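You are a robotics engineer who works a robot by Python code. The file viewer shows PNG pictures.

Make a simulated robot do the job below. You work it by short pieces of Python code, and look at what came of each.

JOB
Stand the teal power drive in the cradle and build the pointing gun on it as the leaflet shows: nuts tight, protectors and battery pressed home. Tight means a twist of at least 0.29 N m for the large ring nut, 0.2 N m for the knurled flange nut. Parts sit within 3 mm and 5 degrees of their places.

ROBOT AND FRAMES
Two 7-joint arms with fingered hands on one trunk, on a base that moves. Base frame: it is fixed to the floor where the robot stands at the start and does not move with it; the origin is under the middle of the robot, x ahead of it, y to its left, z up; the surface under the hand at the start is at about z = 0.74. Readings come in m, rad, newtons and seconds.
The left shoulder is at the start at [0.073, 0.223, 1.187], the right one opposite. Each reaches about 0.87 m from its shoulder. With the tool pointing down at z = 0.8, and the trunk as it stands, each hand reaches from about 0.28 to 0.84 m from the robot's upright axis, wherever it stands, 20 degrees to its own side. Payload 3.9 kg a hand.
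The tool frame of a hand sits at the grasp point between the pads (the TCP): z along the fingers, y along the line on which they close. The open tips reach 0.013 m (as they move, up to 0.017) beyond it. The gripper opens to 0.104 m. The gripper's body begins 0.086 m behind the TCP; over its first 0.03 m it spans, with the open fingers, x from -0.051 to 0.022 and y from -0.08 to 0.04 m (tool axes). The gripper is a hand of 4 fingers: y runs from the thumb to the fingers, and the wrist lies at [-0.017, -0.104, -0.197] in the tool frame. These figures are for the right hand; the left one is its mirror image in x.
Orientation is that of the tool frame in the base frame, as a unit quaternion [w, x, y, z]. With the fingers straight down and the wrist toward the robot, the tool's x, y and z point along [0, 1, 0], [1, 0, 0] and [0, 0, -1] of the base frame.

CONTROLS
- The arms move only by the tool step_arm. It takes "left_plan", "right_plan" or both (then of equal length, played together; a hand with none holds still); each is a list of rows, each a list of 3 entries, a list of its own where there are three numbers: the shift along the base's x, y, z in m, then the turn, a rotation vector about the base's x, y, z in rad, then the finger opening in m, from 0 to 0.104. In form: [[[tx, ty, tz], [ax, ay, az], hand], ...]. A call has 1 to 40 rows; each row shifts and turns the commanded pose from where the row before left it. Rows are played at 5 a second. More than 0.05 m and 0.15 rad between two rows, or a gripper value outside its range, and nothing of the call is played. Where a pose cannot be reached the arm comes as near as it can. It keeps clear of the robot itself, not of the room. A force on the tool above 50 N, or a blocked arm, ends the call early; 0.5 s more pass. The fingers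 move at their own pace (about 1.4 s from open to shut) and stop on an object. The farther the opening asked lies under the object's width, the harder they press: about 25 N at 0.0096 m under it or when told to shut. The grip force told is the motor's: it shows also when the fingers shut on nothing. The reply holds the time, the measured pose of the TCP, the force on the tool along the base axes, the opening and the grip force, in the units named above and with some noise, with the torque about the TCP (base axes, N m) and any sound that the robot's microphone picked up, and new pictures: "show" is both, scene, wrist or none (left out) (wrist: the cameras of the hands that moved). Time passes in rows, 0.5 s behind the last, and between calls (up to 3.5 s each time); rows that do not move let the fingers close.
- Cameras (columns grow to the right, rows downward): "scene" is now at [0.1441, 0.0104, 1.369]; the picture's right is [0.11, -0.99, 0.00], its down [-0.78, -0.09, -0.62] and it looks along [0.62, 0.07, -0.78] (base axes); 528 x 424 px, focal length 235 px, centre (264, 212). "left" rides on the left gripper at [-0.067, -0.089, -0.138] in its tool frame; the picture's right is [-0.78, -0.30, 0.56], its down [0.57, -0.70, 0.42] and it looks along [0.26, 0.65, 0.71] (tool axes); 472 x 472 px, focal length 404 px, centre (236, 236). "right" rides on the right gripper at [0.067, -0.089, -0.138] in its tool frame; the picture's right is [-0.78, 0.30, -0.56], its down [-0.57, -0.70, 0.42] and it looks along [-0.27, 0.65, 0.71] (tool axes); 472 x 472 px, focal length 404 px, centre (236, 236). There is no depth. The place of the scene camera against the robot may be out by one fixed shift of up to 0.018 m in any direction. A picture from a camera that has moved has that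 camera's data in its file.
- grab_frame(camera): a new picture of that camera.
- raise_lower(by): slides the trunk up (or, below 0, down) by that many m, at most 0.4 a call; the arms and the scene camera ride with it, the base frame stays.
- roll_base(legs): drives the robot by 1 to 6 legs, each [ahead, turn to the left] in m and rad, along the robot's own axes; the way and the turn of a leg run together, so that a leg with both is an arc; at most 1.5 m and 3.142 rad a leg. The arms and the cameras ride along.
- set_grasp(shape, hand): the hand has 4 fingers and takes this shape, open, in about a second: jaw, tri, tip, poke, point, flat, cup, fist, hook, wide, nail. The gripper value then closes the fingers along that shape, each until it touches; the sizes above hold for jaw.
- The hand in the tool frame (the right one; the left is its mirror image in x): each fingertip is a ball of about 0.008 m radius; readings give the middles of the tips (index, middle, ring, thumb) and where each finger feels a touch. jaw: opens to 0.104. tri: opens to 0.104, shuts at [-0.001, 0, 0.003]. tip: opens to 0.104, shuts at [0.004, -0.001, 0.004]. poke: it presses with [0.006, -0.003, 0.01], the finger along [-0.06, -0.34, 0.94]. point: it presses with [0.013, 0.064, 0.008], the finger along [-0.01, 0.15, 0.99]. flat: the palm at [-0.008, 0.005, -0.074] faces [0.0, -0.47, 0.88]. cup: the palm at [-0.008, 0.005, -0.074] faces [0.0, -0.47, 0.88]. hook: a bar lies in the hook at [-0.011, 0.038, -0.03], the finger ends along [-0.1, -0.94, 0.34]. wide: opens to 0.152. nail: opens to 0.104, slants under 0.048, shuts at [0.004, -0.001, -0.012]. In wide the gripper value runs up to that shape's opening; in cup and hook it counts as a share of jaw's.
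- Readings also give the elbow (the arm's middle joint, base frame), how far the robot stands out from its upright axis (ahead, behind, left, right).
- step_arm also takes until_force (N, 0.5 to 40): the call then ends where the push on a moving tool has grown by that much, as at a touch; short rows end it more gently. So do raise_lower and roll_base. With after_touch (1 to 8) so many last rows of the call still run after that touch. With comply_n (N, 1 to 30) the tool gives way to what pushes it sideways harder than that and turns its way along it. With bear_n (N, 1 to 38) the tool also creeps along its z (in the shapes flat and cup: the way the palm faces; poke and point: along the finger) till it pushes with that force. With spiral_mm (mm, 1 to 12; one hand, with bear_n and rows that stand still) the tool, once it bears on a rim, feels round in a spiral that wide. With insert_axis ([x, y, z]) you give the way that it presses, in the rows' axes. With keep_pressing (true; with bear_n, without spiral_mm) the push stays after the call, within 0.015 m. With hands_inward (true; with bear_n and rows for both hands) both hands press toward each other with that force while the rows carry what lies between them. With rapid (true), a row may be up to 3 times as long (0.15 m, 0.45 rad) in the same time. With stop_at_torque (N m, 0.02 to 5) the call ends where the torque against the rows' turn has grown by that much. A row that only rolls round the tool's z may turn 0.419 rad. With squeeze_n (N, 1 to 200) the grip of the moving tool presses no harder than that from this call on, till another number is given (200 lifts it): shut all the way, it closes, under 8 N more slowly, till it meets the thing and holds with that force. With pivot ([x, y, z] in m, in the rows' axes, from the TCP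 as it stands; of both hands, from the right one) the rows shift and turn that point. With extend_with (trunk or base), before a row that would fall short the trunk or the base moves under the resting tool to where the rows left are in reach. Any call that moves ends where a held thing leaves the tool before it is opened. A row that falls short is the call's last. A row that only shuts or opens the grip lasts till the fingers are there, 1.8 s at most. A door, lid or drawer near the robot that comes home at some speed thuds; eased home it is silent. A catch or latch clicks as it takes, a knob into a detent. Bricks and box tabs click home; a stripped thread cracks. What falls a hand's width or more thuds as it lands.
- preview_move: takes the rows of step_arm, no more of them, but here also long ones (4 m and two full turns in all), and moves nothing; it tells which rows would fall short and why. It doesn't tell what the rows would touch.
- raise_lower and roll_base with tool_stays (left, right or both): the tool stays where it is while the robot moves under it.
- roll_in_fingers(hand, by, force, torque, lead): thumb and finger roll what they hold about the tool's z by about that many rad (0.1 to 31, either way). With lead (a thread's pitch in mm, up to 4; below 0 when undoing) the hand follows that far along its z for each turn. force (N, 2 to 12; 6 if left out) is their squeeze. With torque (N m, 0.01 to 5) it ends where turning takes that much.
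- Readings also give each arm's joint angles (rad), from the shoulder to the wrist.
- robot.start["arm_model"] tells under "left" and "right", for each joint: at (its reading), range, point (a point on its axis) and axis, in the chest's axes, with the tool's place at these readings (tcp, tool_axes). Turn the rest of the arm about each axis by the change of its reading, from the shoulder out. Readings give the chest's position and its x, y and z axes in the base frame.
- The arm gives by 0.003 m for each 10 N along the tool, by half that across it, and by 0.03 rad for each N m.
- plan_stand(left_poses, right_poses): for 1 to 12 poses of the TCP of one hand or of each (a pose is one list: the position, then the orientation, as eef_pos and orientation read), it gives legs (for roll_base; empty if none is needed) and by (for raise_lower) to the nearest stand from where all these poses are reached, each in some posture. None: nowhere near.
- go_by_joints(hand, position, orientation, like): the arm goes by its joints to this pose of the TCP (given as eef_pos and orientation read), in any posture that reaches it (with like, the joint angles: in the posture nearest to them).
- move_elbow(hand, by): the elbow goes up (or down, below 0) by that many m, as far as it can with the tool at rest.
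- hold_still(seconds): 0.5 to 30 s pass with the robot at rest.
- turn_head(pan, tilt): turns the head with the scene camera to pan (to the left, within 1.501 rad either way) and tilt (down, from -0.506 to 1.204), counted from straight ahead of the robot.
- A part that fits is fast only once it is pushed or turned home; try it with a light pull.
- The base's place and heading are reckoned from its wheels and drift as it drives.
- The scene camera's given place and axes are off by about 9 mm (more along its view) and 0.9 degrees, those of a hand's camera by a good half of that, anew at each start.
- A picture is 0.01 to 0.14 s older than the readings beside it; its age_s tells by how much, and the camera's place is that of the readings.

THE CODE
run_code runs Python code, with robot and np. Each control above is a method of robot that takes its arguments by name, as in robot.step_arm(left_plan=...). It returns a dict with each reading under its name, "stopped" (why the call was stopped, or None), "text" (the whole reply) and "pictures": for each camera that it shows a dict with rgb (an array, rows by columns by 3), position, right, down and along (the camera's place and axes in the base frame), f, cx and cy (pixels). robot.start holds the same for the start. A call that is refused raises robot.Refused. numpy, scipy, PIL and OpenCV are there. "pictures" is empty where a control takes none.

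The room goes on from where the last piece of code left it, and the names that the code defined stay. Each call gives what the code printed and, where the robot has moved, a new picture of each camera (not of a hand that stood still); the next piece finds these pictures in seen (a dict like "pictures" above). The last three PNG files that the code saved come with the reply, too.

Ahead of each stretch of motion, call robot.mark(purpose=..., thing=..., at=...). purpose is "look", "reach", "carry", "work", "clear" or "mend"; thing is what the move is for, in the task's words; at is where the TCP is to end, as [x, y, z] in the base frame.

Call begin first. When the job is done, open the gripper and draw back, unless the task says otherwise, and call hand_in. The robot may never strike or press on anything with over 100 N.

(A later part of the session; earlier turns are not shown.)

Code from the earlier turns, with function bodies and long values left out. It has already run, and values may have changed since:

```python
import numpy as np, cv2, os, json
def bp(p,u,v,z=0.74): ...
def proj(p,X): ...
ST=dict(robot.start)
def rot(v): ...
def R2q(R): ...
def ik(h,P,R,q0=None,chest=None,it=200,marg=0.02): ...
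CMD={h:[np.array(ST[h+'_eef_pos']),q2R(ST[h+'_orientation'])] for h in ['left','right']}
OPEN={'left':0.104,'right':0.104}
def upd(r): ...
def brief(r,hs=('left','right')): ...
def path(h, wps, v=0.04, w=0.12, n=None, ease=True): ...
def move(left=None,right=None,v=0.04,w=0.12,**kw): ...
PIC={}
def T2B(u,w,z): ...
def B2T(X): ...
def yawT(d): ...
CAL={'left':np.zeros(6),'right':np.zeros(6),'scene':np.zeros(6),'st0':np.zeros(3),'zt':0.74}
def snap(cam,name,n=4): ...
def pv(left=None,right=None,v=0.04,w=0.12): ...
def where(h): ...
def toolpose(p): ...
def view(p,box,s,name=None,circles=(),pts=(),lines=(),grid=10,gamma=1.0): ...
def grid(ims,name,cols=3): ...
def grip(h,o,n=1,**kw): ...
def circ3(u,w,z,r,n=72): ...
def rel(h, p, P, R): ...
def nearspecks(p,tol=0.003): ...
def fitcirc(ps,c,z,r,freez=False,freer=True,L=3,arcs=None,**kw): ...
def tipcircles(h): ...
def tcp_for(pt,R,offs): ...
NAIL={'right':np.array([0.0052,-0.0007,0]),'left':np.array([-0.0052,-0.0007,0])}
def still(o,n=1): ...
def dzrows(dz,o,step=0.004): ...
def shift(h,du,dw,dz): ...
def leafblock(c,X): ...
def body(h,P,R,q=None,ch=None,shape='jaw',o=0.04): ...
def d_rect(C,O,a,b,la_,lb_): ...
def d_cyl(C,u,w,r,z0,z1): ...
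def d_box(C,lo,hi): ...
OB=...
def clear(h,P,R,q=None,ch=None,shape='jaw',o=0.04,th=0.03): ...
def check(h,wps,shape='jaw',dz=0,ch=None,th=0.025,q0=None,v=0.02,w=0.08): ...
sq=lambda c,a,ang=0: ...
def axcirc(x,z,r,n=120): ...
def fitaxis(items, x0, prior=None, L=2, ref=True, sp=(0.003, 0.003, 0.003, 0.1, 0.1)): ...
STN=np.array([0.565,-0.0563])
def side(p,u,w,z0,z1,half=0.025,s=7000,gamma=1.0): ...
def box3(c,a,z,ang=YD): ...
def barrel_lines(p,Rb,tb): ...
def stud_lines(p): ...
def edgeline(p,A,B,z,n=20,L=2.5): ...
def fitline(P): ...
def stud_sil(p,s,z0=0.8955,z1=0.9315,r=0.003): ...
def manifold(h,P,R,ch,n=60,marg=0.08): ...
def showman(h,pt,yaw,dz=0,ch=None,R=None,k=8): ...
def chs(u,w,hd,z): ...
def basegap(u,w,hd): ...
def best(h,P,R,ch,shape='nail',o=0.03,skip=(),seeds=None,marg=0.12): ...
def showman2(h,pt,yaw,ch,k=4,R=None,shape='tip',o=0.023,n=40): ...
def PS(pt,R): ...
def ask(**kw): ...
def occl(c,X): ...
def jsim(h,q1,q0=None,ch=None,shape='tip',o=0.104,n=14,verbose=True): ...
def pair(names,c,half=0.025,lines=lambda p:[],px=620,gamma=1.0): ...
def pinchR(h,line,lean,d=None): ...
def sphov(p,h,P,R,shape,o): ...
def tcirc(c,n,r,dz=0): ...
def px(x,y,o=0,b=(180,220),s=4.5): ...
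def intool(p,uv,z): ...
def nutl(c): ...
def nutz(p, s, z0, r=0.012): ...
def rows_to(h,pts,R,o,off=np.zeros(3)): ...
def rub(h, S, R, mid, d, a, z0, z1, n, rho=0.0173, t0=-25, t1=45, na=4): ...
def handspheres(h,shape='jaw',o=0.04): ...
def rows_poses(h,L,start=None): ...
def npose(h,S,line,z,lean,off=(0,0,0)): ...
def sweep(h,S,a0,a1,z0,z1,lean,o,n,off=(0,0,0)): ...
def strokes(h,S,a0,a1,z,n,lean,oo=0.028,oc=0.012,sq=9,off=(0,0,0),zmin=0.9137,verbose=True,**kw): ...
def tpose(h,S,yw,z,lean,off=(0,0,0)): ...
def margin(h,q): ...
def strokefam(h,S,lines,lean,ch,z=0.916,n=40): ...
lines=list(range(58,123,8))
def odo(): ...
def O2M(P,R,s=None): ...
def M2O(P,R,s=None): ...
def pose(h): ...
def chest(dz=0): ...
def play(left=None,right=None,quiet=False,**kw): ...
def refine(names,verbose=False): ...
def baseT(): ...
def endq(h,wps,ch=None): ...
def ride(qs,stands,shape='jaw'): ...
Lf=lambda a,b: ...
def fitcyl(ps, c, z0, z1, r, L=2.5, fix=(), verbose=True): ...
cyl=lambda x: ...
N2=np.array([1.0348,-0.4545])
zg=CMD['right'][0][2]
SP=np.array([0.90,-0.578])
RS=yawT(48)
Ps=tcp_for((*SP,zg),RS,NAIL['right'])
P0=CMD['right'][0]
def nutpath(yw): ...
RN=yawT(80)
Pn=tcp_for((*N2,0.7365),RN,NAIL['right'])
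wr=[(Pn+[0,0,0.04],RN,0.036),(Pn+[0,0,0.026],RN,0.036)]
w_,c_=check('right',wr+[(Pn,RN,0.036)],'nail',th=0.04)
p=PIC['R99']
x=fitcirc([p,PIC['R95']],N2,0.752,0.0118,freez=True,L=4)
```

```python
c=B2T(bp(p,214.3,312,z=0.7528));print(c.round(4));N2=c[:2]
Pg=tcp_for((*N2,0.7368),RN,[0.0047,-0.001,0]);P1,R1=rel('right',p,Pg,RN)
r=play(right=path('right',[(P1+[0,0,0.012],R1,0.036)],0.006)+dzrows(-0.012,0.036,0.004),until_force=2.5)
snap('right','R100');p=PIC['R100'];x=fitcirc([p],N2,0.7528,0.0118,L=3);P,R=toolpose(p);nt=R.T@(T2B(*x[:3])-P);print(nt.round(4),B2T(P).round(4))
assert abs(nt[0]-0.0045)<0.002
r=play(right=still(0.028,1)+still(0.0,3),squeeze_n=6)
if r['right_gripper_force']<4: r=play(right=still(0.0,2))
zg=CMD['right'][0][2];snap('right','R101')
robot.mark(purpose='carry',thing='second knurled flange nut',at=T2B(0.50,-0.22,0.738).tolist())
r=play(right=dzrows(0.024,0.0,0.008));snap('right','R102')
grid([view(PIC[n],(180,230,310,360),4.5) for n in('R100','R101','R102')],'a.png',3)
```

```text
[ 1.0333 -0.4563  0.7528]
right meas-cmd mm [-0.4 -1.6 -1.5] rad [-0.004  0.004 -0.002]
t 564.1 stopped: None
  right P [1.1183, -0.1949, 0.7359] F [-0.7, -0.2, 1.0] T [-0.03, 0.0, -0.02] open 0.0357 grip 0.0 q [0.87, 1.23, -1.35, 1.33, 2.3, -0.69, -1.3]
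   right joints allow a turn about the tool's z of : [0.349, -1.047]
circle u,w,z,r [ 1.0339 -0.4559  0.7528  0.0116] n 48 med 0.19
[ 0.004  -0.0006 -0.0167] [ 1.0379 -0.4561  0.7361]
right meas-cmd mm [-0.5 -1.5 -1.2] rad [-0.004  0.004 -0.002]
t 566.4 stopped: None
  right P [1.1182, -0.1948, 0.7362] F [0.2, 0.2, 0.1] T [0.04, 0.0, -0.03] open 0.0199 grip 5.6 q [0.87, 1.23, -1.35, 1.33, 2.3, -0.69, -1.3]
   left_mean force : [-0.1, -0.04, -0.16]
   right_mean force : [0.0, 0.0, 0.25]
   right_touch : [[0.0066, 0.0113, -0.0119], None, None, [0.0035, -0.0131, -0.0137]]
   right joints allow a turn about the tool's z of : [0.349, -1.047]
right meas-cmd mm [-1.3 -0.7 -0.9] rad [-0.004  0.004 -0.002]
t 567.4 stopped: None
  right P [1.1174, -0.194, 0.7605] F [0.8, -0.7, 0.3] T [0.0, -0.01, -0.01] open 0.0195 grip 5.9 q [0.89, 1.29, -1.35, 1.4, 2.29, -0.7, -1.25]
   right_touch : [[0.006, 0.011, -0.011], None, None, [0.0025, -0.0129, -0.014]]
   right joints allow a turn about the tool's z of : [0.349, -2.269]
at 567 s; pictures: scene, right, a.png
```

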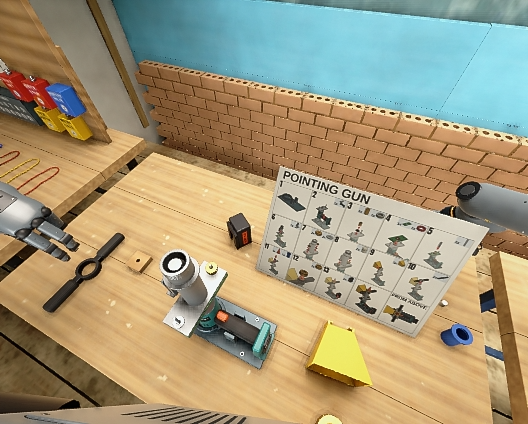

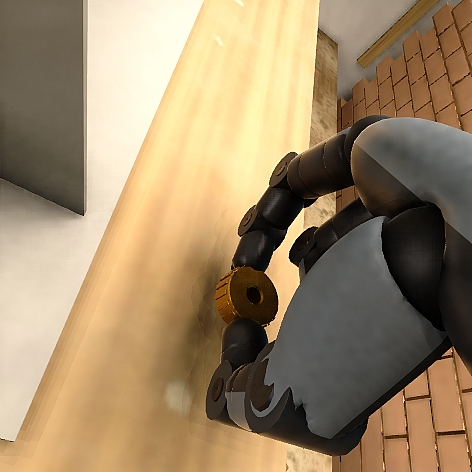

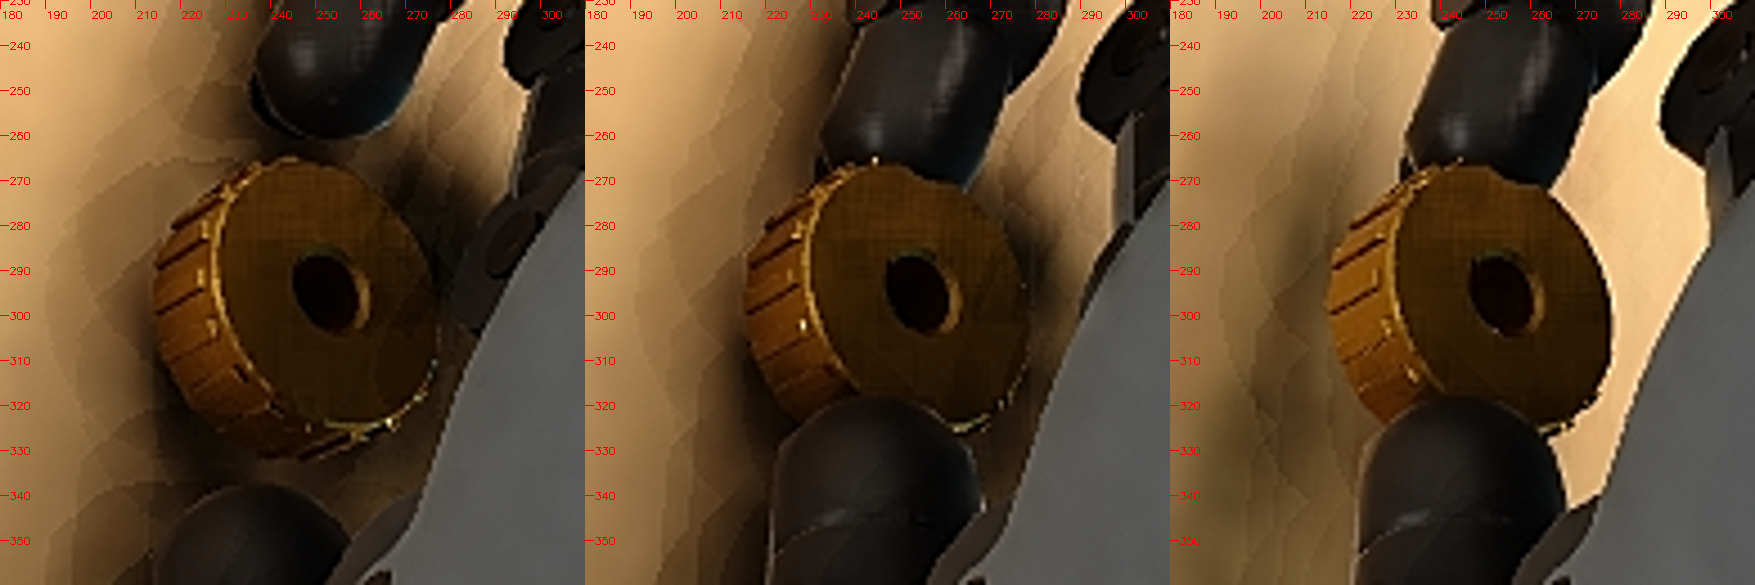

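```python
wr=[(T2B(1.036,-0.52,0.79),yawT(74),0.0),(T2B(0.98,-0.567,0.815),yawT(55),0.0),(T2B(0.89,-0.61,0.86),yawT(50),0.0),(T2B(0.86,-0.62,0.875),yawT(50),0.0)]
check('right',wr,'nail',th=0.04);pv(right=wr)
b=baseT();bk=0.17;A2=(b[0]-bk*np.cos(np.radians(b[2])),b[1]-bk*np.sin(np.radians(b[2])),b[2]);print(A2)
qr=endq('right',wr)
ride({'right':qr,'left':np.array(ST['left_joint angles'])},[(*b,1.191),(*A2,1.191),(*A2,1.31)],'nail')
chA=chs(*A2,1.31)
n,out=strokefam('left',STN,lines,-7,chA);print(n,len(out))
for q,e,qs in out[::max(1,len(out)//5)]: print('    ',q.round(2),'elbow',e.round(2),'| hi',qs[0].round(1),'lo',qs[1].round(1))
for X in((0.49,-0.17),(0.50,-0.25)):
    for yw in(100,140): showman2('left',(*X,0.737),yw,chA,k=4,shape='nail',o=0.036,n=25)
    showman2('right',(*X,0.737),70,chA,k=4,shape='nail',o=0.036,n=25)
```

```text
right ik 0.0003 q [0.82, 2.25, -1.53, 2.18, 2.69, -0.38, -1.28] clear {'leaf': (0.037, [0.959, -0.598, 1.02]), 'leaf2': (0.023, [0.903, -0.677, 1.025])}
preview 10 rows: every row is in reach
(np.float64(0.23955675685921335), np.float64(-0.34365737221069337), np.float64(18.47))
right ends [ 0.701 -0.676  0.993] {'leaf': 0.045, 'leaf2': 0.051, 'table2': 0.06, 'sleeve': 0.07, 'tray': 0.027}
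left ends [0.414 0.196 1.073] {}
21 1
     [ 0.99  0.88 -1.45  1.96 -2.33  1.85 -0.29] elbow [0.41 0.12 1.23] | hi [ 1.   0.8 -1.4  1.7 -2.1  1.9  0.1] lo [ 1.1  1.  -1.6  2.2 -2.6  1.6 -0.6]
left (0.49, -0.17, 0.737) 100 z 1.31 17
    [-0.16  0.13 -1.03  1.51 -0.48 -1.82  2.43] elbow [ 0.2  -0.11  1.02] {}
    [-0.51 -0.3  -0.61  1.4  -1.12 -1.47  2.11] elbow [ 0.17 -0.25  1.06] {}
    [-0.52 -0.32 -0.6   1.4  -1.14 -1.45  2.1 ] elbow [ 0.17 -0.25  1.06] {}
    [-0.57 -0.32 -0.47  1.76  2.03  1.45 -1.4 ] elbow [ 0.17 -0.25  1.06] {}
    [ 0.86  0.38 -1.98  1.76  0.8  -1.7  -2.92] elbow [0.43 0.01 1.13] {}
left (0.49, -0.17, 0.737) 140 z 1.31 16
    [-0.19 -0.21 -0.66  1.34 -0.51 -1.93  2.76] elbow [ 0.23 -0.19  1.03] {}
    [-0.28 -0.31 -0.32  1.58  2.3   1.87 -0.83] elbow [ 0.23 -0.22  1.04] {}
    [-0.25 -0.32 -0.55  1.3  -0.7  -1.86  2.67] elbow [ 0.23 -0.22  1.04] {}
    [ 0.46  0.35 -1.16  1.35 -2.53  1.89  0.04] elbow [ 0.36 -0.    1.06] {}
right (0.49, -0.17, 0.737) 70 z 1.31 11
    [-0.06  0.32 -1.2   1.66 -0.2  -0.73  0.43] elbow [ 0.39 -0.6   1.03] {}
    [ 0.06  0.39 -1.31  1.66 -0.21 -0.73  0.61] elbow [ 0.43 -0.6   1.03] {}
    [-0.56 -0.19 -0.75  1.64 -0.16 -0.73 -0.49] elbow [ 0.23 -0.49  1.06] {}
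    [-0.64 -0.3  -0.68  1.63 -0.16 -0.74 -0.66] elbow [ 0.22 -0.47  1.07] {}
    [ 0.72  0.46 -1.95  1.66 -0.25 -0.75  1.49] elbow [ 0.59 -0.55  1.11] {}
    [ 1.26  0.16 -2.46  1.64 -0.23 -0.79  2.28] elbow [ 0.64 -0.42  1.2 ] {}
left (0.5, -0.25, 0.737) 100 z 1.31 18
    [-0.06 -0.03 -1.17  1.33 -0.41 -1.89  2.57] elbow [ 0.24 -0.15  1.02] {}
    [-0.4  -0.32 -0.8   1.22 -1.01 -1.63  2.31] elbow [ 0.2  -0.24  1.05] {}
    [-0.45 -0.32 -0.63  1.57  2.05  1.62 -1.2 ] elbow [ 0.19 -0.24  1.05] {}
    [ 0.81  0.14 -1.92  1.57  0.84 -1.78 -2.92] elbow [ 0.44 -0.05  1.1 ] {}
    [ 1.01  0.08 -2.06  1.59  1.06 -1.63 -2.81] elbow [ 0.48 -0.07  1.14] {}
left (0.5, -0.25, 0.737) 140 z 1.31 9
    [ 0.48  0.13 -1.45  1.42  0.76 -1.93 -2.68] elbow [ 0.37 -0.07  1.05] {}
    [ 0.67  0.17 -1.62  1.45  1.02 -1.8  -2.56] elbow [ 0.41 -0.05  1.08] {}
    [ 0.81  0.12 -1.6   1.09 -2.03  1.67  0.28] elbow [ 0.45 -0.06  1.11] {}
    [ 1.04  0.06 -1.93  1.07 -1.65  1.46  0.33] elbow [ 0.49 -0.08  1.15] {}
    [ 1.38 -0.15 -2.42  1.09 -1.    1.12  0.25] elbow [ 0.52 -0.14  1.22] {}
right (0.5, -0.25, 0.737) 70 z 1.31 10
    [-0.2   0.52 -0.78  1.79 -2.78  0.65  2.92] elbow [ 0.38 -0.66  1.05] {}
    [-0.7  -0.17 -0.27  1.74 -2.71  0.8   1.87] elbow [ 0.21 -0.52  1.07] {}
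    [-0.74 -0.24 -0.56  1.83  0.05 -0.82 -0.92] elbow [ 0.2  -0.49  1.08] {}
    [-0.76 -0.28 -0.54  1.83  0.05 -0.83 -0.97] elbow [ 0.19 -0.48  1.09] {}
    [-0.77 -0.31 -0.53  1.83  0.05 -0.84 -1.  ] elbow [ 0.19 -0.47  1.09] {}
at 567 s; pictures: scene
```

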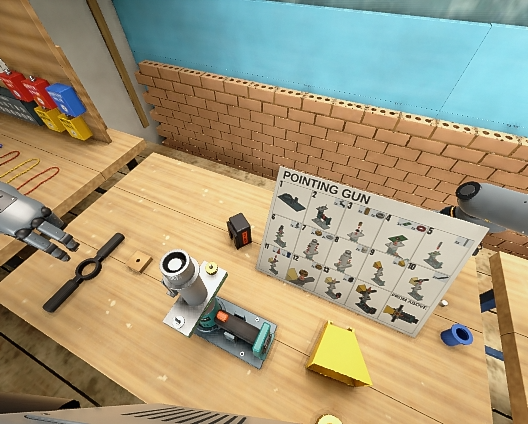

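```python
r=move(right=wr,v=0.026)
r=upd(robot.raise_lower(by=0.135));print(r['stopped'],r['chest position'],r['right_opening'])
assert not r['stopped']
r=upd(robot.roll_base(legs=[[-0.17,0]]));brief(r)
s2=CAL['st2'].copy();STAND=3;CAL['st3']=s2.copy()
for h in('left','right'): CMD[h]=list(pose(h))
snap('scene','S103');snap('left','L103');snap('right','R103')
refine(['S103','L103','R103']);refine(['S103','L103','R103']);print(CAL['st3']*1000,baseT(),CAL['zt']);where('left');where('right')
```

```text
right meas-cmd mm [-1.9 -1.4 -1.6] rad [0.006 0.001 0.002]
t 570.4 stopped: None
  right P [0.983, -0.3978, 0.8734] F [-1.4, 0.0, -0.2] T [-0.01, -0.03, 0.0] open 0.0189 grip 6.8 q [0.89, 2.25, -1.6, 2.18, 2.64, -0.39, -1.26]
   right_touch : [[0.0058, 0.01, -0.0126], None, None, [0.0043, -0.0124, -0.0131]]
   right joints allow a turn about the tool's z of : [0.698, -2.967]
None [0.4572, -0.1874, 1.3255] 0.0189
t 574.7 stopped: None
  left P [0.3516, 0.2863, 1.0891] F [0.7, 0.2, -0.3] T [0.02, -0.01, 0.01] open 0.0755 grip 0.1 q [0.07, 2.15, -0.84, 1.71, -0.35, 1.29, 0.75]
  right P [0.837, -0.4922, 1.01] F [0.4, -0.3, -0.6] T [0.02, -0.01, -0.02] open 0.0186 grip 6.1 q [0.92, 2.26, -1.63, 2.19, 2.61, -0.39, -1.23]
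   right_touch : [[0.0061, 0.0105, -0.0124], None, None, [0.0025, -0.0122, -0.0143]]
matches 74 85 pruned 1 {'S103': (110, [0.4, -0.3, 0.0, 1.0, 1.3, -0.4]), 'L103': (15, [0.1, -0.0, -0.2, 0.2, 0.4, 0.1]), 'R103': (33, [-0.3, -0.0, 0.1, -0.0, -0.6, -0.5])}
matches 5 86 pruned 0 {'S103': (116, [0.4, -0.3, -0.0, 1.0, 1.3, -0.4]), 'L103': (15, [0.1, -0.0, -0.2, 0.2, 0.4, 0.1]), 'R103': (33, [-0.3, -0.0, 0.1, -0.0, -0.6, -0.5])}
[-0.94634989 -2.75898251 -2.94969598] (np.float64(0.231), np.float64(-0.3423), np.float64(18.62)) 0.7403907025051735
left T [0.4086 0.1934 1.0891] yaw -81.5 z-axis [ 0.002 -0.002 -1.   ]
right T [ 0.6942 -0.6784  1.01  ] yaw 49.8 z-axis [ 0.     0.004 -1.   ]
at 575 s; pictures: scene, right, left
```

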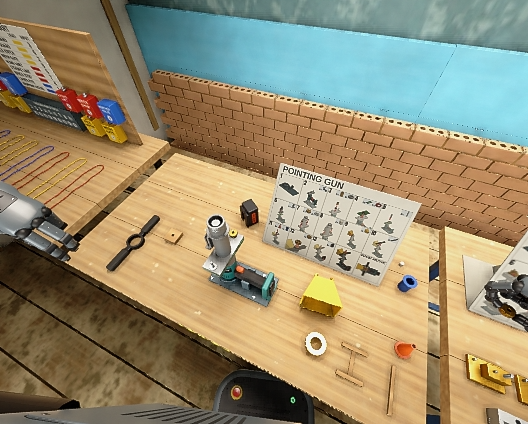

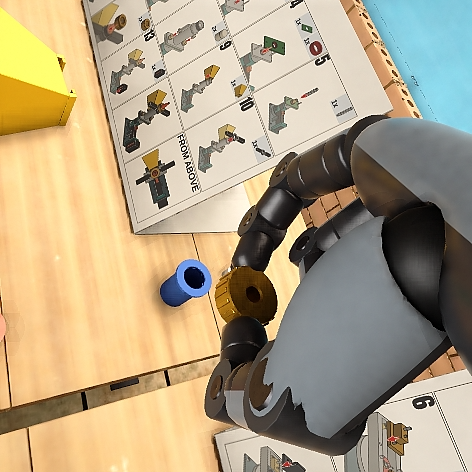

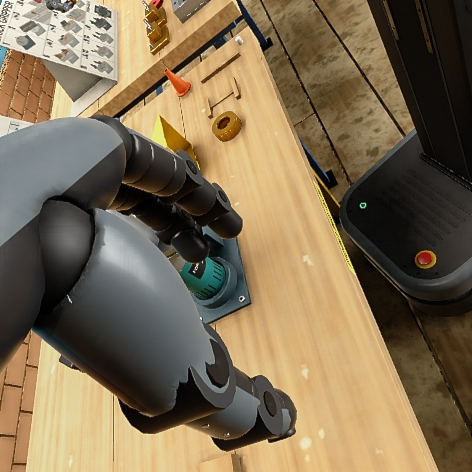

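```python
OB['cradle']=lambda C:d_box(C,(0.57,-0.22,0.74),(0.675,0.0,0.765))
XS=np.array([0.495,-0.225]);RX=yawT(55);Px=tcp_for((*XS,zg),RX,NAIL['right'])
wr=[(T2B(0.66,-0.50,0.96),yawT(52),0.0),(T2B(0.53,-0.28,0.85),RX,0.0),(Px+[0,0,0.05],RX,0.0),(Px+[0,0,0.018],RX,0.0)]
check('right',wr+[(Px,RX,0.036)],'nail',th=0.04);pv(right=wr+[(Px,RX,0.036)])
for end in((0.47,0.03,0.97),(0.46,0.08,0.92)):
    wl=[(T2B(0.43,0.16,1.04),yawT(-140),0.06),(T2B(*end),yawT(-205),0.05)]
    for yw in(-235,-255):
        RL=yawT(yw);Pl=tcp_for((*XS,0.737),RL,NAIL['left'])
        wl2=[(T2B(0.46,-0.12,0.88),yawT((yw-205)/2),0.04),(Pl+[0,0,0.05],RL,0.036),(Pl,RL,0.036)]
        Ps,Rs=npose('left',STN,90,0.945,-3)
        wl3=[(Pl+[0,0,0.08],RL,0.02),(Ps+T2B(-0.05,-0.05,0.0),Rs,0.02),(Ps+T2B(-0.01,0,0.015),Rs,0.02),(Ps+[0,0,-0.025],Rs,0.02)]
        print(end,yw);check('left',wl+wl2,'nail',th=0.04);check('left',wl+wl2+wl3,'nail',th=0.04)
        r=robot.preview_move(left_plan=path('left',wl+wl2+wl3,0.06,0.14,n=40));print('  ',r['text'].split('\n')[0][:400])
```

```text
right ik 0.3498 q [-1.12, 2.54, 0.54, 2.48, 2.83, 0.35, -0.91] clear {'drive': (0.036, [0.544, -0.225, 0.828]), 'cradle': (0.018, [0.544, -0.225, 0.777])}
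preview 17 rows: every row is in reach
(0.47, 0.03, 0.97) -235
left ik 0.0 q [0.69, 0.17, -1.51, 1.17, -2.35, 1.76, 0.04] clear {'barrel': (0.001, [0.58, -0.055, 1.066]), 'hopper': (0.025, [0.6, -0.267, 0.882])}
left ik 0.0002 q [1.09, 0.83, -1.56, 1.86, -2.23, 1.79, -0.31] clear {'barrel': (0.001, [0.58, -0.055, 1.066]), 'hopper': (0.027, [0.6, -0.267, 0.885]), 'drive': (0.006, [0.564, -0.074, 0.919])}
   every row is in reach
(0.47, 0.03, 0.97) -255
left ik 0.0003 q [0.74, 0.18, -1.62, 1.28, -2.45, 1.75, -0.14] clear {'barrel': (0.003, [0.579, -0.066, 1.066]), 'hopper': (0.024, [0.579, -0.3, 0.882])}
left ik 0.0001 q [1.07, 0.83, -1.54, 1.86, -2.24, 1.8, -0.32] clear {'barrel': (0.003, [0.579, -0.065, 1.066]), 'hopper': (0.026, [0.579, -0.3, 0.885]), 'drive': (0.006, [0.564, -0.074, 0.919])}
   every row is in reach
(0.46, 0.08, 0.92) -235
left ik 0.0003 q [0.69, 0.17, -1.51, 1.17, -2.35, 1.75, 0.04] clear {'barrel': (0.0, [0.575, -0.043, 1.042]), 'hopper': (0.025, [0.6, -0.267, 0.882])}
left ik 0.0003 q [1.09, 0.83, -1.55, 1.86, -2.23, 1.79, -0.31] clear {'barrel': (0.0, [0.574, -0.066, 1.038]), 'hopper': (0.026, [0.6, -0.267, 0.884]), 'drive': (0.006, [0.564, -0.074, 0.919])}
   every row is in reach
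(0.46, 0.08, 0.92) -255
left ik 0.0003 q [0.74, 0.18, -1.63, 1.27, -2.45, 1.74, -0.13] clear {'barrel': (-0.001, [0.574, -0.054, 1.042]), 'hopper': (0.024, [0.579, -0.3, 0.882])}
left ik 0.0002 q [1.07, 0.83, -1.54, 1.86, -2.24, 1.8, -0.32] clear {'barrel': (-0.001, [0.574, -0.052, 1.042]), 'hopper': (0.025, [0.579, -0.3, 0.884]), 'drive': (0.006, [0.564, -0.074, 0.919])}
   every row is in reach
at 575 s; pictures: scene
```

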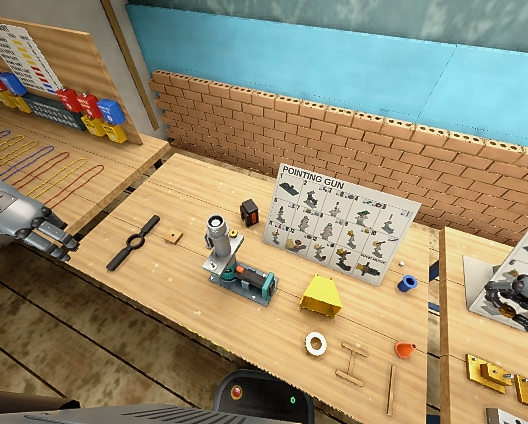

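```python
RL=yawT(-255);Pl=tcp_for((*XS,0.737),RL,NAIL['left'])
for mid,end in(((0.43,0.17,1.03),(0.45,0.08,0.94)),((0.42,0.15,1.0),(0.45,0.02,0.90))):
    wl=[(T2B(*mid),yawT(-160),0.06),(T2B(*end),yawT(-240),0.05)]
    wl2=[(T2B(0.46,-0.12,0.84),yawT(-252),0.04),(Pl+[0,0,0.05],RL,0.036),(Pl,RL,0.036)]
    check('left',wl,'nail',th=0.05);check('left',wl+wl2,'nail',th=0.05)
    r=robot.preview_move(left_plan=path('left',wl+wl2,0.06,0.14,n=40));print('  ',r['text'].split('\n')[0][:400])
for wr in([(T2B(0.72,-0.58,0.93),yawT(45),0.0),(T2B(0.66,-0.40,0.90),yawT(45),0.0),(T2B(0.53,-0.27,0.85),RX,0.0),(Px+[0,0,0.05],RX,0.0),(Px+[0,0,0.018],RX,0.0)],):
    check('right',wr+[(Px,RX,0.036)],'nail',th=0.04);pv(right=wr+[(Px,RX,0.036)])
for seed in([0.0,0.5,-0.9,1.9,0.1,-1.0,0.1],[0.3,0.7,-1.3,2.0,0.3,-0.9,0.3]):
    q1,a,b=ik('right',Px+[0,0,0.12],RX,np.array(seed),chest(0),marg=0.1);print(q1.round(2),a+b);jsim('right',q1,shape='nail',o=0.02,n=9)
```

```text
left ik 0.0001 q [0.51, 1.37, -0.98, 2.12, -2.25, 1.82, -0.46] clear {}
left ik 0.0002 q [0.63, 0.2, -1.5, 1.3, -2.61, 1.81, -0.21] clear {'barrel': (0.02, [0.554, -0.043, 1.048]), 'hopper': (0.024, [0.579, -0.3, 0.882])}
   every row is in reach
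left ik 0.0001 q [0.56, 1.16, -1.13, 2.08, -2.33, 1.88, -0.31] clear {'barrel': (0.023, [0.556, -0.029, 1.045])}
left ik 0.0002 q [0.63, 0.2, -1.5, 1.3, -2.61, 1.81, -0.21] clear {'barrel': (0.017, [0.555, -0.06, 1.032]), 'hopper': (0.024, [0.579, -0.3, 0.882])}
   every row is in reach
right ik 0.3498 q [-1.12, 2.54, 0.54, 2.48, 2.83, 0.35, -0.91] clear {'drive': (0.036, [0.544, -0.225, 0.828]), 'cradle': (0.018, [0.544, -0.225, 0.777])}
preview 18 rows: right hand would fall short: row 7, 8, 9, 10, 11, 12, 13, 14, 15, 16, 17, 18 (row 7: joint 1, 2 at its end (1 is at the shoulder); short by 0.043 m and 0.0 rad; another posture of the arm reaches the last pose; with extend_with the robot looks for a place from which the rows are in reach)
[-0.35  0.37 -1.04  2.09 -0.34 -0.99  0.4 ] 2.7153578795022144e-06
0.0 [ 0.693 -0.679  1.008] z-axis [-0.  0. -1.] {}
0.12 [ 0.653 -0.649  0.938] z-axis [-0.19 -0.11 -0.97] {}
0.25 [ 0.608 -0.612  0.875] z-axis [-0.29 -0.23 -0.93] {}
0.38 [ 0.564 -0.562  0.823] z-axis [-0.29 -0.31 -0.9 ] {'nozzle': 0.046}
0.5 [ 0.521 -0.494  0.786] z-axis [-0.25 -0.32 -0.91] {'hopper': 0.033, 'ringnut': 0.043}
0.62 [ 0.486 -0.413  0.771] z-axis [-0.19 -0.26 -0.94] {'ringnut': 0.016}
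0.75 [ 0.467 -0.33   0.782] z-axis [-0.13 -0.17 -0.98] {'ringnut': 0.046}
0.88 [ 0.471 -0.263  0.814] z-axis [-0.07 -0.07 -1.  ] {}
1.0 [ 0.5   -0.227  0.857] z-axis [-0.  0. -1.] {}
[-0.07  0.58 -1.24  2.11 -0.31 -1.04  0.76] 0.00011379752583899155
0.0 [ 0.693 -0.679  1.008] z-axis [-0.  0. -1.] {}
0.12 [ 0.656 -0.654  0.946] z-axis [-0.2  -0.11 -0.97] {}
0.25 [ 0.619 -0.627  0.891] z-axis [-0.32 -0.24 -0.92] {}
0.38 [ 0.585 -0.59   0.842] z-axis [-0.34 -0.36 -0.87] {'nozzle': 0.041}
0.5 [ 0.555 -0.536  0.803] z-axis [-0.29 -0.42 -0.86] {}
0.62 [ 0.527 -0.464  0.78 ] z-axis [-0.22 -0.4  -0.89] {'hopper': 0.016, 'ringnut': 0.021}
0.75 [ 0.504 -0.381  0.78 ] z-axis [-0.15 -0.32 -0.94] {'hopper': 0.044, 'ringnut': 0.016}
0.88 [ 0.493 -0.297  0.806] z-axis [-0.08 -0.17 -0.98] {}
1.0 [ 0.5   -0.227  0.857] z-axis [ 0.  0. -1.] {}
at 575 s; pictures: scene
```

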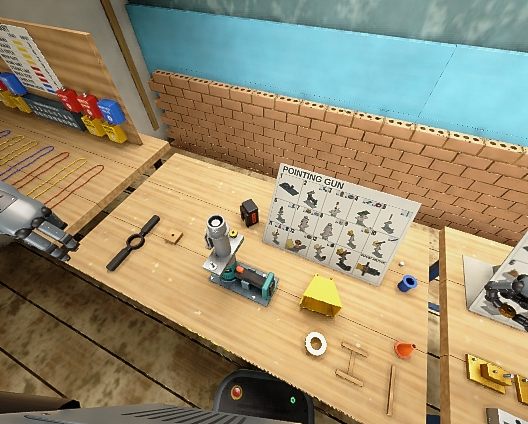

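```python
Pm=T2B(0.53,-0.26,0.93)
for seed in([0.0,0.5,-0.9,2.2,0.1,-1.3,0.1],[0.4,0.8,-1.3,2.2,0.3,-1.1,0.3]):
    q1,a,b=ik('right',Pm,RX,np.array(seed),chest(0),marg=0.1);print(q1.round(2),a+b);jsim('right',q1,shape='nail',o=0.02,n=11)
    sv=CMD['right'];CMD['right']=[Pm,RX];check('right',[(Px+[0,0,0.06],RX,0),(Px,RX,0.036)],'nail',q0=q1,th=0.04);CMD['right']=sv
```

```text
[-0.3   0.48 -0.98  2.36 -0.19 -1.19  0.35] 5.445406269590121e-05
0.0 [ 0.693 -0.679  1.008] z-axis [-0.  0. -1.] {}
0.1 [ 0.653 -0.644  0.956] z-axis [-0.17 -0.07 -0.98] {}
0.2 [ 0.611 -0.612  0.912] z-axis [-0.29 -0.17 -0.94] {}
0.3 [ 0.57  -0.576  0.875] z-axis [-0.33 -0.26 -0.91] {}
0.4 [ 0.534 -0.533  0.846] z-axis [-0.32 -0.32 -0.89] {}
0.5 [ 0.503 -0.481  0.827] z-axis [-0.28 -0.33 -0.9 ] {}
0.6 [ 0.481 -0.422  0.823] z-axis [-0.22 -0.29 -0.93] {}
0.7 [ 0.471 -0.361  0.833] z-axis [-0.16 -0.22 -0.96] {}
0.8 [ 0.476 -0.307  0.858] z-axis [-0.1  -0.14 -0.98] {}
0.9 [ 0.497 -0.27   0.892] z-axis [-0.05 -0.06 -1.  ] {}
1.0 [ 0.53 -0.26  0.93] z-axis [-0. -0. -1.] {}
right ik 0.0 q [-0.3, 0.31, -1.01, 1.67, -0.42, -0.66, 0.55] clear {'drive': (0.036, [0.544, -0.225, 0.829]), 'cradle': (0.018, [0.544, -0.225, 0.777])}
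[ 0.06  0.79 -1.21  2.39 -0.13 -1.17  0.79] 1.5410972726066443e-05
0.0 [ 0.693 -0.679  1.008] z-axis [-0.  0. -1.] {}
0.1 [ 0.658 -0.65   0.965] z-axis [-0.18 -0.06 -0.98] {}
0.2 [ 0.624 -0.625  0.928] z-axis [-0.3  -0.16 -0.94] {}
0.3 [ 0.594 -0.6    0.897] z-axis [-0.36 -0.27 -0.89] {}
0.4 [ 0.569 -0.57   0.871] z-axis [-0.36 -0.37 -0.86] {}
0.5 [ 0.549 -0.53   0.85 ] z-axis [-0.32 -0.42 -0.85] {}
0.6 [ 0.534 -0.482  0.839] z-axis [-0.26 -0.43 -0.87] {'hopper': 0.034}
0.7 [ 0.522 -0.425  0.839] z-axis [-0.19 -0.39 -0.9 ] {'hopper': 0.04}
0.8 [ 0.517 -0.364  0.853] z-axis [-0.13 -0.3  -0.95] {}
0.9 [ 0.519 -0.307  0.884] z-axis [-0.07 -0.16 -0.98] {}
1.0 [ 0.53 -0.26  0.93] z-axis [-0.  0. -1.] {}
right ik 0.0 q [-0.01, 0.51, -1.31, 1.67, -0.45, -0.73, 1.0] clear {'drive': (0.036, [0.544, -0.225, 0.829]), 'cradle': (0.018, [0.544, -0.225, 0.777])}
at 575 s; pictures: none, as the robot has not moved
```

```python
def gbj(h,P,R,like=None):
    Po,Ro=M2O(P,R);kw={} if like is None else dict(like=[float(x) for x in like])
    r=upd(robot.go_by_joints(hand=h,position=Po.tolist(),orientation=[float(x) for x in R2q(Ro)],**kw));brief(r,[h])
    Pm_,Rm_=pose(h);CMD[h]=[P.copy(),R.copy()] if np.linalg.norm(Pm_-P)<0.006 and not r['stopped'] else [Pm_,Rm_];return r
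q1,a,b=ik('right',Pm,RX,np.array([0.0,0.5,-0.9,2.2,0.1,-1.3,0.1]),chest(0),marg=0.1)
robot.mark(purpose='carry',thing='second knurled flange nut',at=Px.tolist())
r=gbj('right',Pm,RX,q1)
r=upd(robot.set_grasp(shape='nail',hand='left'));OPEN['left']=0.104
wl=[(T2B(0.43,0.17,1.03),yawT(-160),0.06),(T2B(0.445,0.09,0.94),yawT(-243),0.04)]
wr=[(Px+T2B(0.004,0,0.08),RX,0.0),(Px+[0,0,0.016],RX,0.0)]
w1,c1=check('right',wr,'nail');w2,c2=check('left',wl,'nail');assert max(w1,w2)<0.005
rl=path('left',wl,0.04,0.14);rr=path('right',wr,0.02);rr=rr+still(0.0,len(rl)-len(rr))
r=play(left=rl,right=rr)
r=play(right=dzrows(-0.018,0.0,0.003),until_force=1.5);where('right')
snap('right','R104');snap('left','L104');snap('scene','S104')
grid([view(PIC[n],(180,230,310,360),4.5) for n in('R102','R104')],'a.png',2)
```

```text
t 579.1 stopped: None
  right P [0.5777, -0.1245, 0.9311] F [0.4, -0.1, 0.2] T [0.0, 0.0, 0.01] open 0.0194 grip 6.1 q [-0.3, 0.48, -0.98, 2.36, -0.18, -1.19, 0.35]
   right_touch : [[0.006, 0.0093, -0.0118], None, None, [0.0027, -0.0129, -0.0142]]
right ik 0.0002 q [-0.31, 0.33, -1.02, 1.73, -0.41, -0.7, 0.53] clear {}
left ik 0.0003 q [0.49, 1.41, -0.97, 2.15, -2.28, 1.78, -0.52] clear {}
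left meas-cmd mm [0.8 0.9 0.4] rad [0.    0.004 0.001]
right meas-cmd mm [1.3 1.5 0.6] rad [-0.002  0.002  0.004]
t 585.1 stopped: None
  left P [0.4124, 0.1955, 0.9404] F [-0.4, 1.3, 0.7] T [0.01, 0.0, -0.02] open 0.0399 grip 0.0 q [0.49, 1.42, -0.98, 2.14, -2.27, 1.78, -0.52]
  right P [0.5417, -0.0991, 0.754] F [0.8, 0.2, -0.4] T [0.01, 0.02, -0.02] open 0.0184 grip 5.6 q [-0.31, 0.32, -1.02, 1.73, -0.39, -0.7, 0.51]
   right_touch : [[0.0064, 0.0102, -0.0122], None, None, [0.0041, -0.013, -0.0131]]
   left joints allow a turn about the tool's z of : [1.92, -4.014]
   right joints allow a turn about the tool's z of : [0.524, -4.887]
right meas-cmd mm [0.5 0.9 1.3] rad [-0.002  0.002  0.004]
t 587.0 stopped: stopped in row 6 (right hand): the force on the tool changed by as much as was asked; the commanded pose now lies on the row's line, as far along as the tool got
  right P [0.5409, -0.0997, 0.7367] F [-1.1, 0.2, 1.2] T [0.02, -0.01, 0.02] open 0.0184 grip 6.3 q [-0.31, 0.3, -1.01, 1.66, -0.41, -0.65, 0.52]
   right_touch : [[0.0063, 0.0101, -0.0119], None, None, [0.0034, -0.0128, -0.0135]]
   right joints allow a turn about the tool's z of : [0.524, -4.712]
   stopped in row 6 (right hand) : the force on the tool changed by as much as was asked; the commanded pose now lies on the row's line, as far along as the tool got
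right T [ 0.5003 -0.2266  0.7367] yaw 55.2 z-axis [-0.003 -0.001 -1.   ]
at 587 s; pictures: scene, right, left, a.png
```

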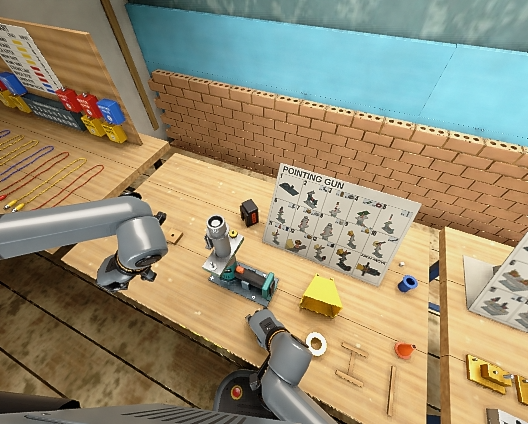

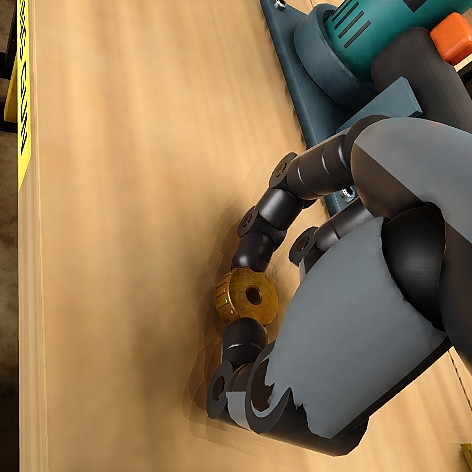

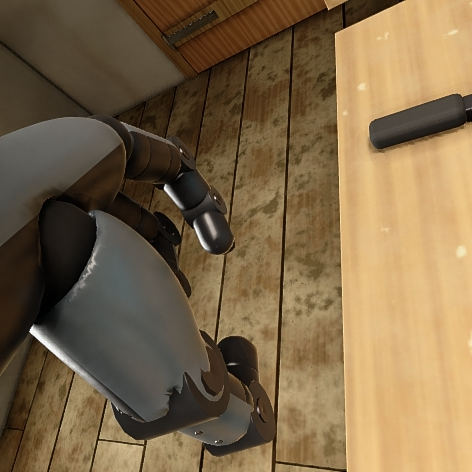

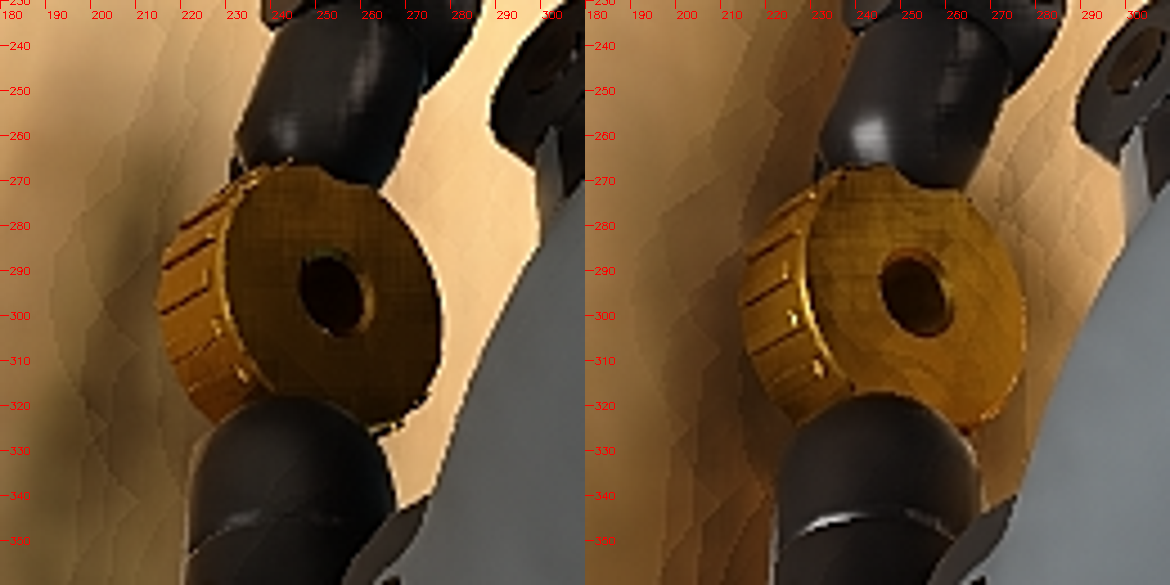

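```python
refine(['R104','L104','S104'])
c=B2T(bp(PIC['R104'],253.7,295,z=0.7524));print(c.round(4));XS=c[:2]
def both(rl,rr,sl='nail',sr='nail'):
    S={h:[CMD[h][0],CMD[h][1],np.array(ST[h+'_joint angles'])] for h in CMD};mn=1
    for a,b in zip(rl,rr):
        B={}
        for h,(d,rv,o),sh in(('left',a,sl),('right',b,sr)):
            s=S[h];s[0]=s[0]+d;s[1]=rot(rv)@s[1];s[2]=ik(h,s[0],s[1],s[2],chest(0),it=30,marg=0.03)[0];B[h]=body(h,s[0],s[1],s[2],chest(0),sh,o)
        mn=min(mn,(np.linalg.norm(B['left'][0][:,None]-B['right'][0][None],axis=2)-B['left'][1][:,None]-B['right'][1][None]).min())
    print('arm to arm',round(mn,3));return mn
robot.mark(purpose='clear',thing='second knurled flange nut',at=T2B(0.72,-0.56,0.91).tolist())
r=grip('right',0.036,1,quiet=True)
P0=CMD['right'][0];RL=yawT(-255);Pl=tcp_for((*XS,0.7368),RL,[-0.0047,-0.001,0])
wr=[(P0+[0,0,0.035],None,0.036),(T2B(0.51,-0.30,0.87),yawT(52),0.034),(T2B(0.62,-0.48,0.92),yawT(48),0.03),(T2B(0.72,-0.57,0.90),yawT(48),0.03)]
wl=[(T2B(0.44,-0.04,0.89),yawT(-252),0.04),(T2B(0.46,-0.15,0.83),RL,0.036),(Pl+[0,0,0.048],RL,0.036)]
w1,c1=check('right',wr,'nail');w2,c2=check('left',wl,'nail')
rr=path('right',wr,0.04);rl=still(OPEN['left'],3)+path('left',wl,0.028);rr=rr+still(0.03,len(rl)-len(rr));rl=rl+still(0.036,len(rr)-len(rl))
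m=both(rl,rr);assert max(w1,w2)<0.005 and m>0.04 and all(v[0]>0.015 for v in list(c1.values())+list(c2.values()))
robot.mark(purpose='reach',thing='second knurled flange nut',at=Pl.tolist())
r=play(left=rl,right=rr,quiet=True)
r=play(left=dzrows(-0.022,0.036,0.0055));where('left');where('right')
snap('left','L105');snap('right','R105');refine(['L105','R105'])
p=PIC['L105'];x=fitcirc([p],XS,0.7524,0.0118,L=5)
grid(pair(['L105'],x[:3],half=0.035,px=700,lines=lambda p:[circ3(*x)]),'a.png',1)
```

```text
matches 58 54 pruned 1 {'R104': (0, [0.0, 0.0, 0.0, 0.0, 0.0, 0.0]), 'L104': (5, [-0.1, -0.3, 0.0, 0.6, -0.3, -0.2]), 'S104': (106, [0.3, -0.2, 0.2, 0.8, 1.2, -0.7])}
[ 0.4972 -0.2242  0.7524]
right ik 0.0002 q [-0.35, 1.66, -0.57, 2.11, 0.6, -0.14, 0.57] clear {'cradle': (0.023, [0.546, -0.223, 0.788])}
left ik 0.0002 q [0.66, 0.27, -1.46, 1.48, -2.58, 1.93, -0.2] clear {}
arm to arm 0.221
left meas-cmd mm [ 0.4 -0.7 -0.1] rad [-0.002  0.008  0.007]
t 593.6 stopped: None
  left P [0.5328, -0.1003, 0.7627] F [-1.3, 0.6, 0.0] T [-0.04, -0.01, 0.0] open 0.036 grip 0.0 q [0.91, 0.18, -1.76, 1.34, -2.22, 1.7, -0.03]
   left joints allow a turn about the tool's z of : [1.92, -4.189]
left T [ 0.4927 -0.2252  0.7627] yaw 105.4 z-axis [-0.008 -0.    -1.   ]
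right T [ 0.7189 -0.5696  0.9   ] yaw 47.8 z-axis [ 0.004  0.003 -1.   ]
matches 4 17 pruned 0 {'L105': (3, [-0.2, 0.1, 0.3, -0.2, -0.2, -0.0]), 'R105': (18, [-0.1, 0.3, 0.1, -0.5, -0.1, -0.4])}
circle u,w,z,r [ 0.4964 -0.2246  0.7524  0.0123] n 48 med 0.7
at 594 s; pictures: scene, right, left, a.png
```

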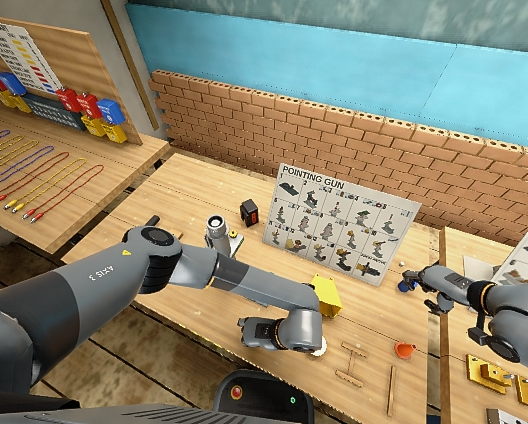

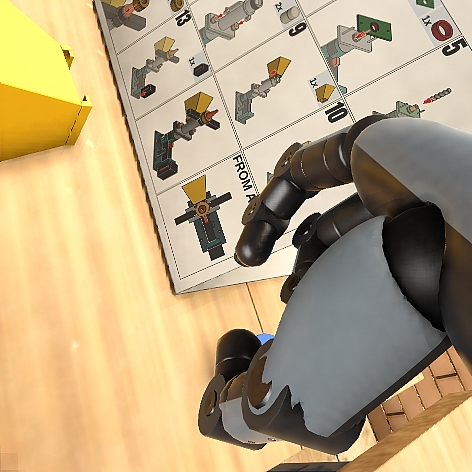

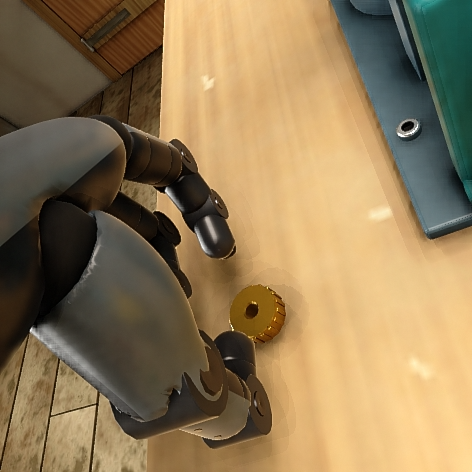

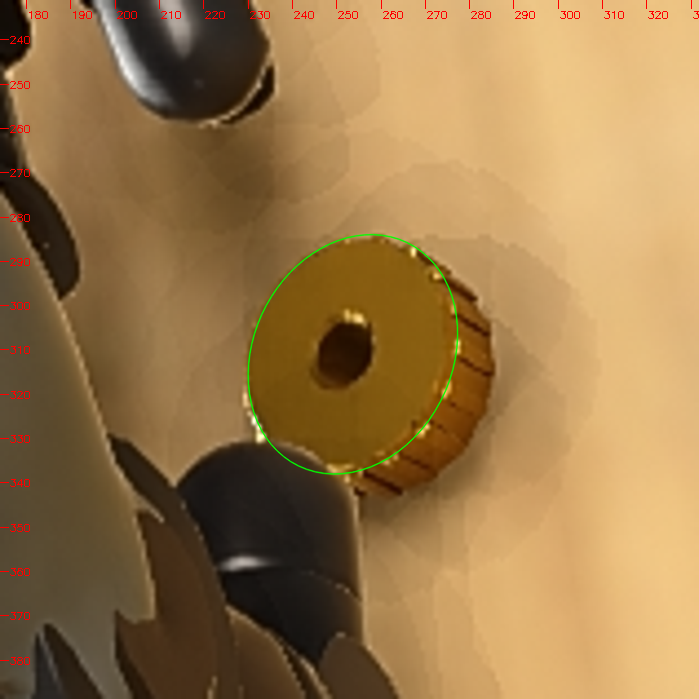

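```python
c=B2T(bp(p,251.2,309.9,z=0.7524));print(c.round(4));XS=c[:2]
Pg=tcp_for((*XS,0.7365),RL,[-0.0047,-0.001,0]);P1,R1=rel('left',p,Pg,RL)
r=play(left=path('left',[(P1+[0,0,0.012],R1,0.036)],0.006)+dzrows(-0.012,0.036,0.004),until_force=2.5)
snap('left','L106');p=PIC['L106'];P,R=toolpose(p);uv=proj(p,T2B(*XS,0.7524));x=fitcirc([p],XS,0.7524,0.0037,L=2);nt=R.T@(T2B(*x[:3])-P);print(nt.round(4),B2T(P).round(4),ST['left_fingertips'])
assert abs(nt[0]+0.0045)<0.002
r=play(left=still(0.028,1)+still(0.0,3),squeeze_n=6)
if r['left_gripper_force']<4: r=play(left=still(0.0,2))
snap('left','L107')
robot.mark(purpose='carry',thing='second knurled flange nut',at=T2B(STN[0]-0.005,STN[1],0.907).tolist())
r=play(left=dzrows(0.024,0.0,0.008));snap('left','L108')
grid([view(PIC[n],(150,230,280,360),4.5) for n in('L106','L107','L108')],'a.png',3)
```

```text
[ 0.4956 -0.2242  0.7524]
left meas-cmd mm [ 0.1  1.3 -1. ] rad [0.001 0.008 0.004]
t 595.5 stopped: None
  left P [0.531, -0.0978, 0.7358] F [1.0, 0.7, 0.6] T [-0.03, 0.0, -0.04] open 0.036 grip 0.0 q [0.88, 0.14, -1.79, 1.25, -2.25, 1.65, -0.05]
   left_touch : [[-0.0125, 0.0195, -0.0039], None, None, None]
   left joints allow a turn about the tool's z of : [1.745, -4.189]
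circle u,w,z,r [ 0.4962 -0.2247  0.7524  0.0034] n 48 med 0.19
[-0.0048 -0.0028 -0.0168] [ 0.4909 -0.2232  0.7357] [[-0.0091, 0.0234, -0.0123], [0.0113, -0.004, -0.0457], [0.0302, -0.007, -0.0539], [0.0004, -0.0257, -0.0131]]
left meas-cmd mm [ 0.3  1.2 -0.6] rad [0.001 0.008 0.004]
t 598.0 stopped: None
  left P [0.5312, -0.0979, 0.7362] F [-0.1, -0.9, -0.3] T [-0.02, -0.02, 0.0] open 0.0183 grip 6.5 q [0.88, 0.14, -1.79, 1.25, -2.25, 1.65, -0.05]
   left_mean force : [0.15, -0.06, 0.05]
   left_touch : [[-0.0061, 0.0107, -0.0117], None, None, [-0.0029, -0.0126, -0.013]]
   right_mean force : [-0.05, 0.13, 0.05]
   left joints allow a turn about the tool's z of : [1.745, -4.189]
left meas-cmd mm [ 0.9 -0.7  0.4] rad [-0.     0.006  0.004]
t 599.0 stopped: None
  left P [0.5318, -0.0998, 0.7612] F [0.4, 1.3, 0.3] T [0.03, -0.02, 0.0] open 0.0178 grip 6.2 q [0.92, 0.18, -1.78, 1.35, -2.22, 1.69, -0.02]
   left_touch : [[-0.0064, 0.0096, -0.0119], None, None, [-0.0029, -0.0127, -0.0127]]
   left joints allow a turn about the tool's z of : [1.92, -4.189]
at 599 s; pictures: scene, left, a.png
```

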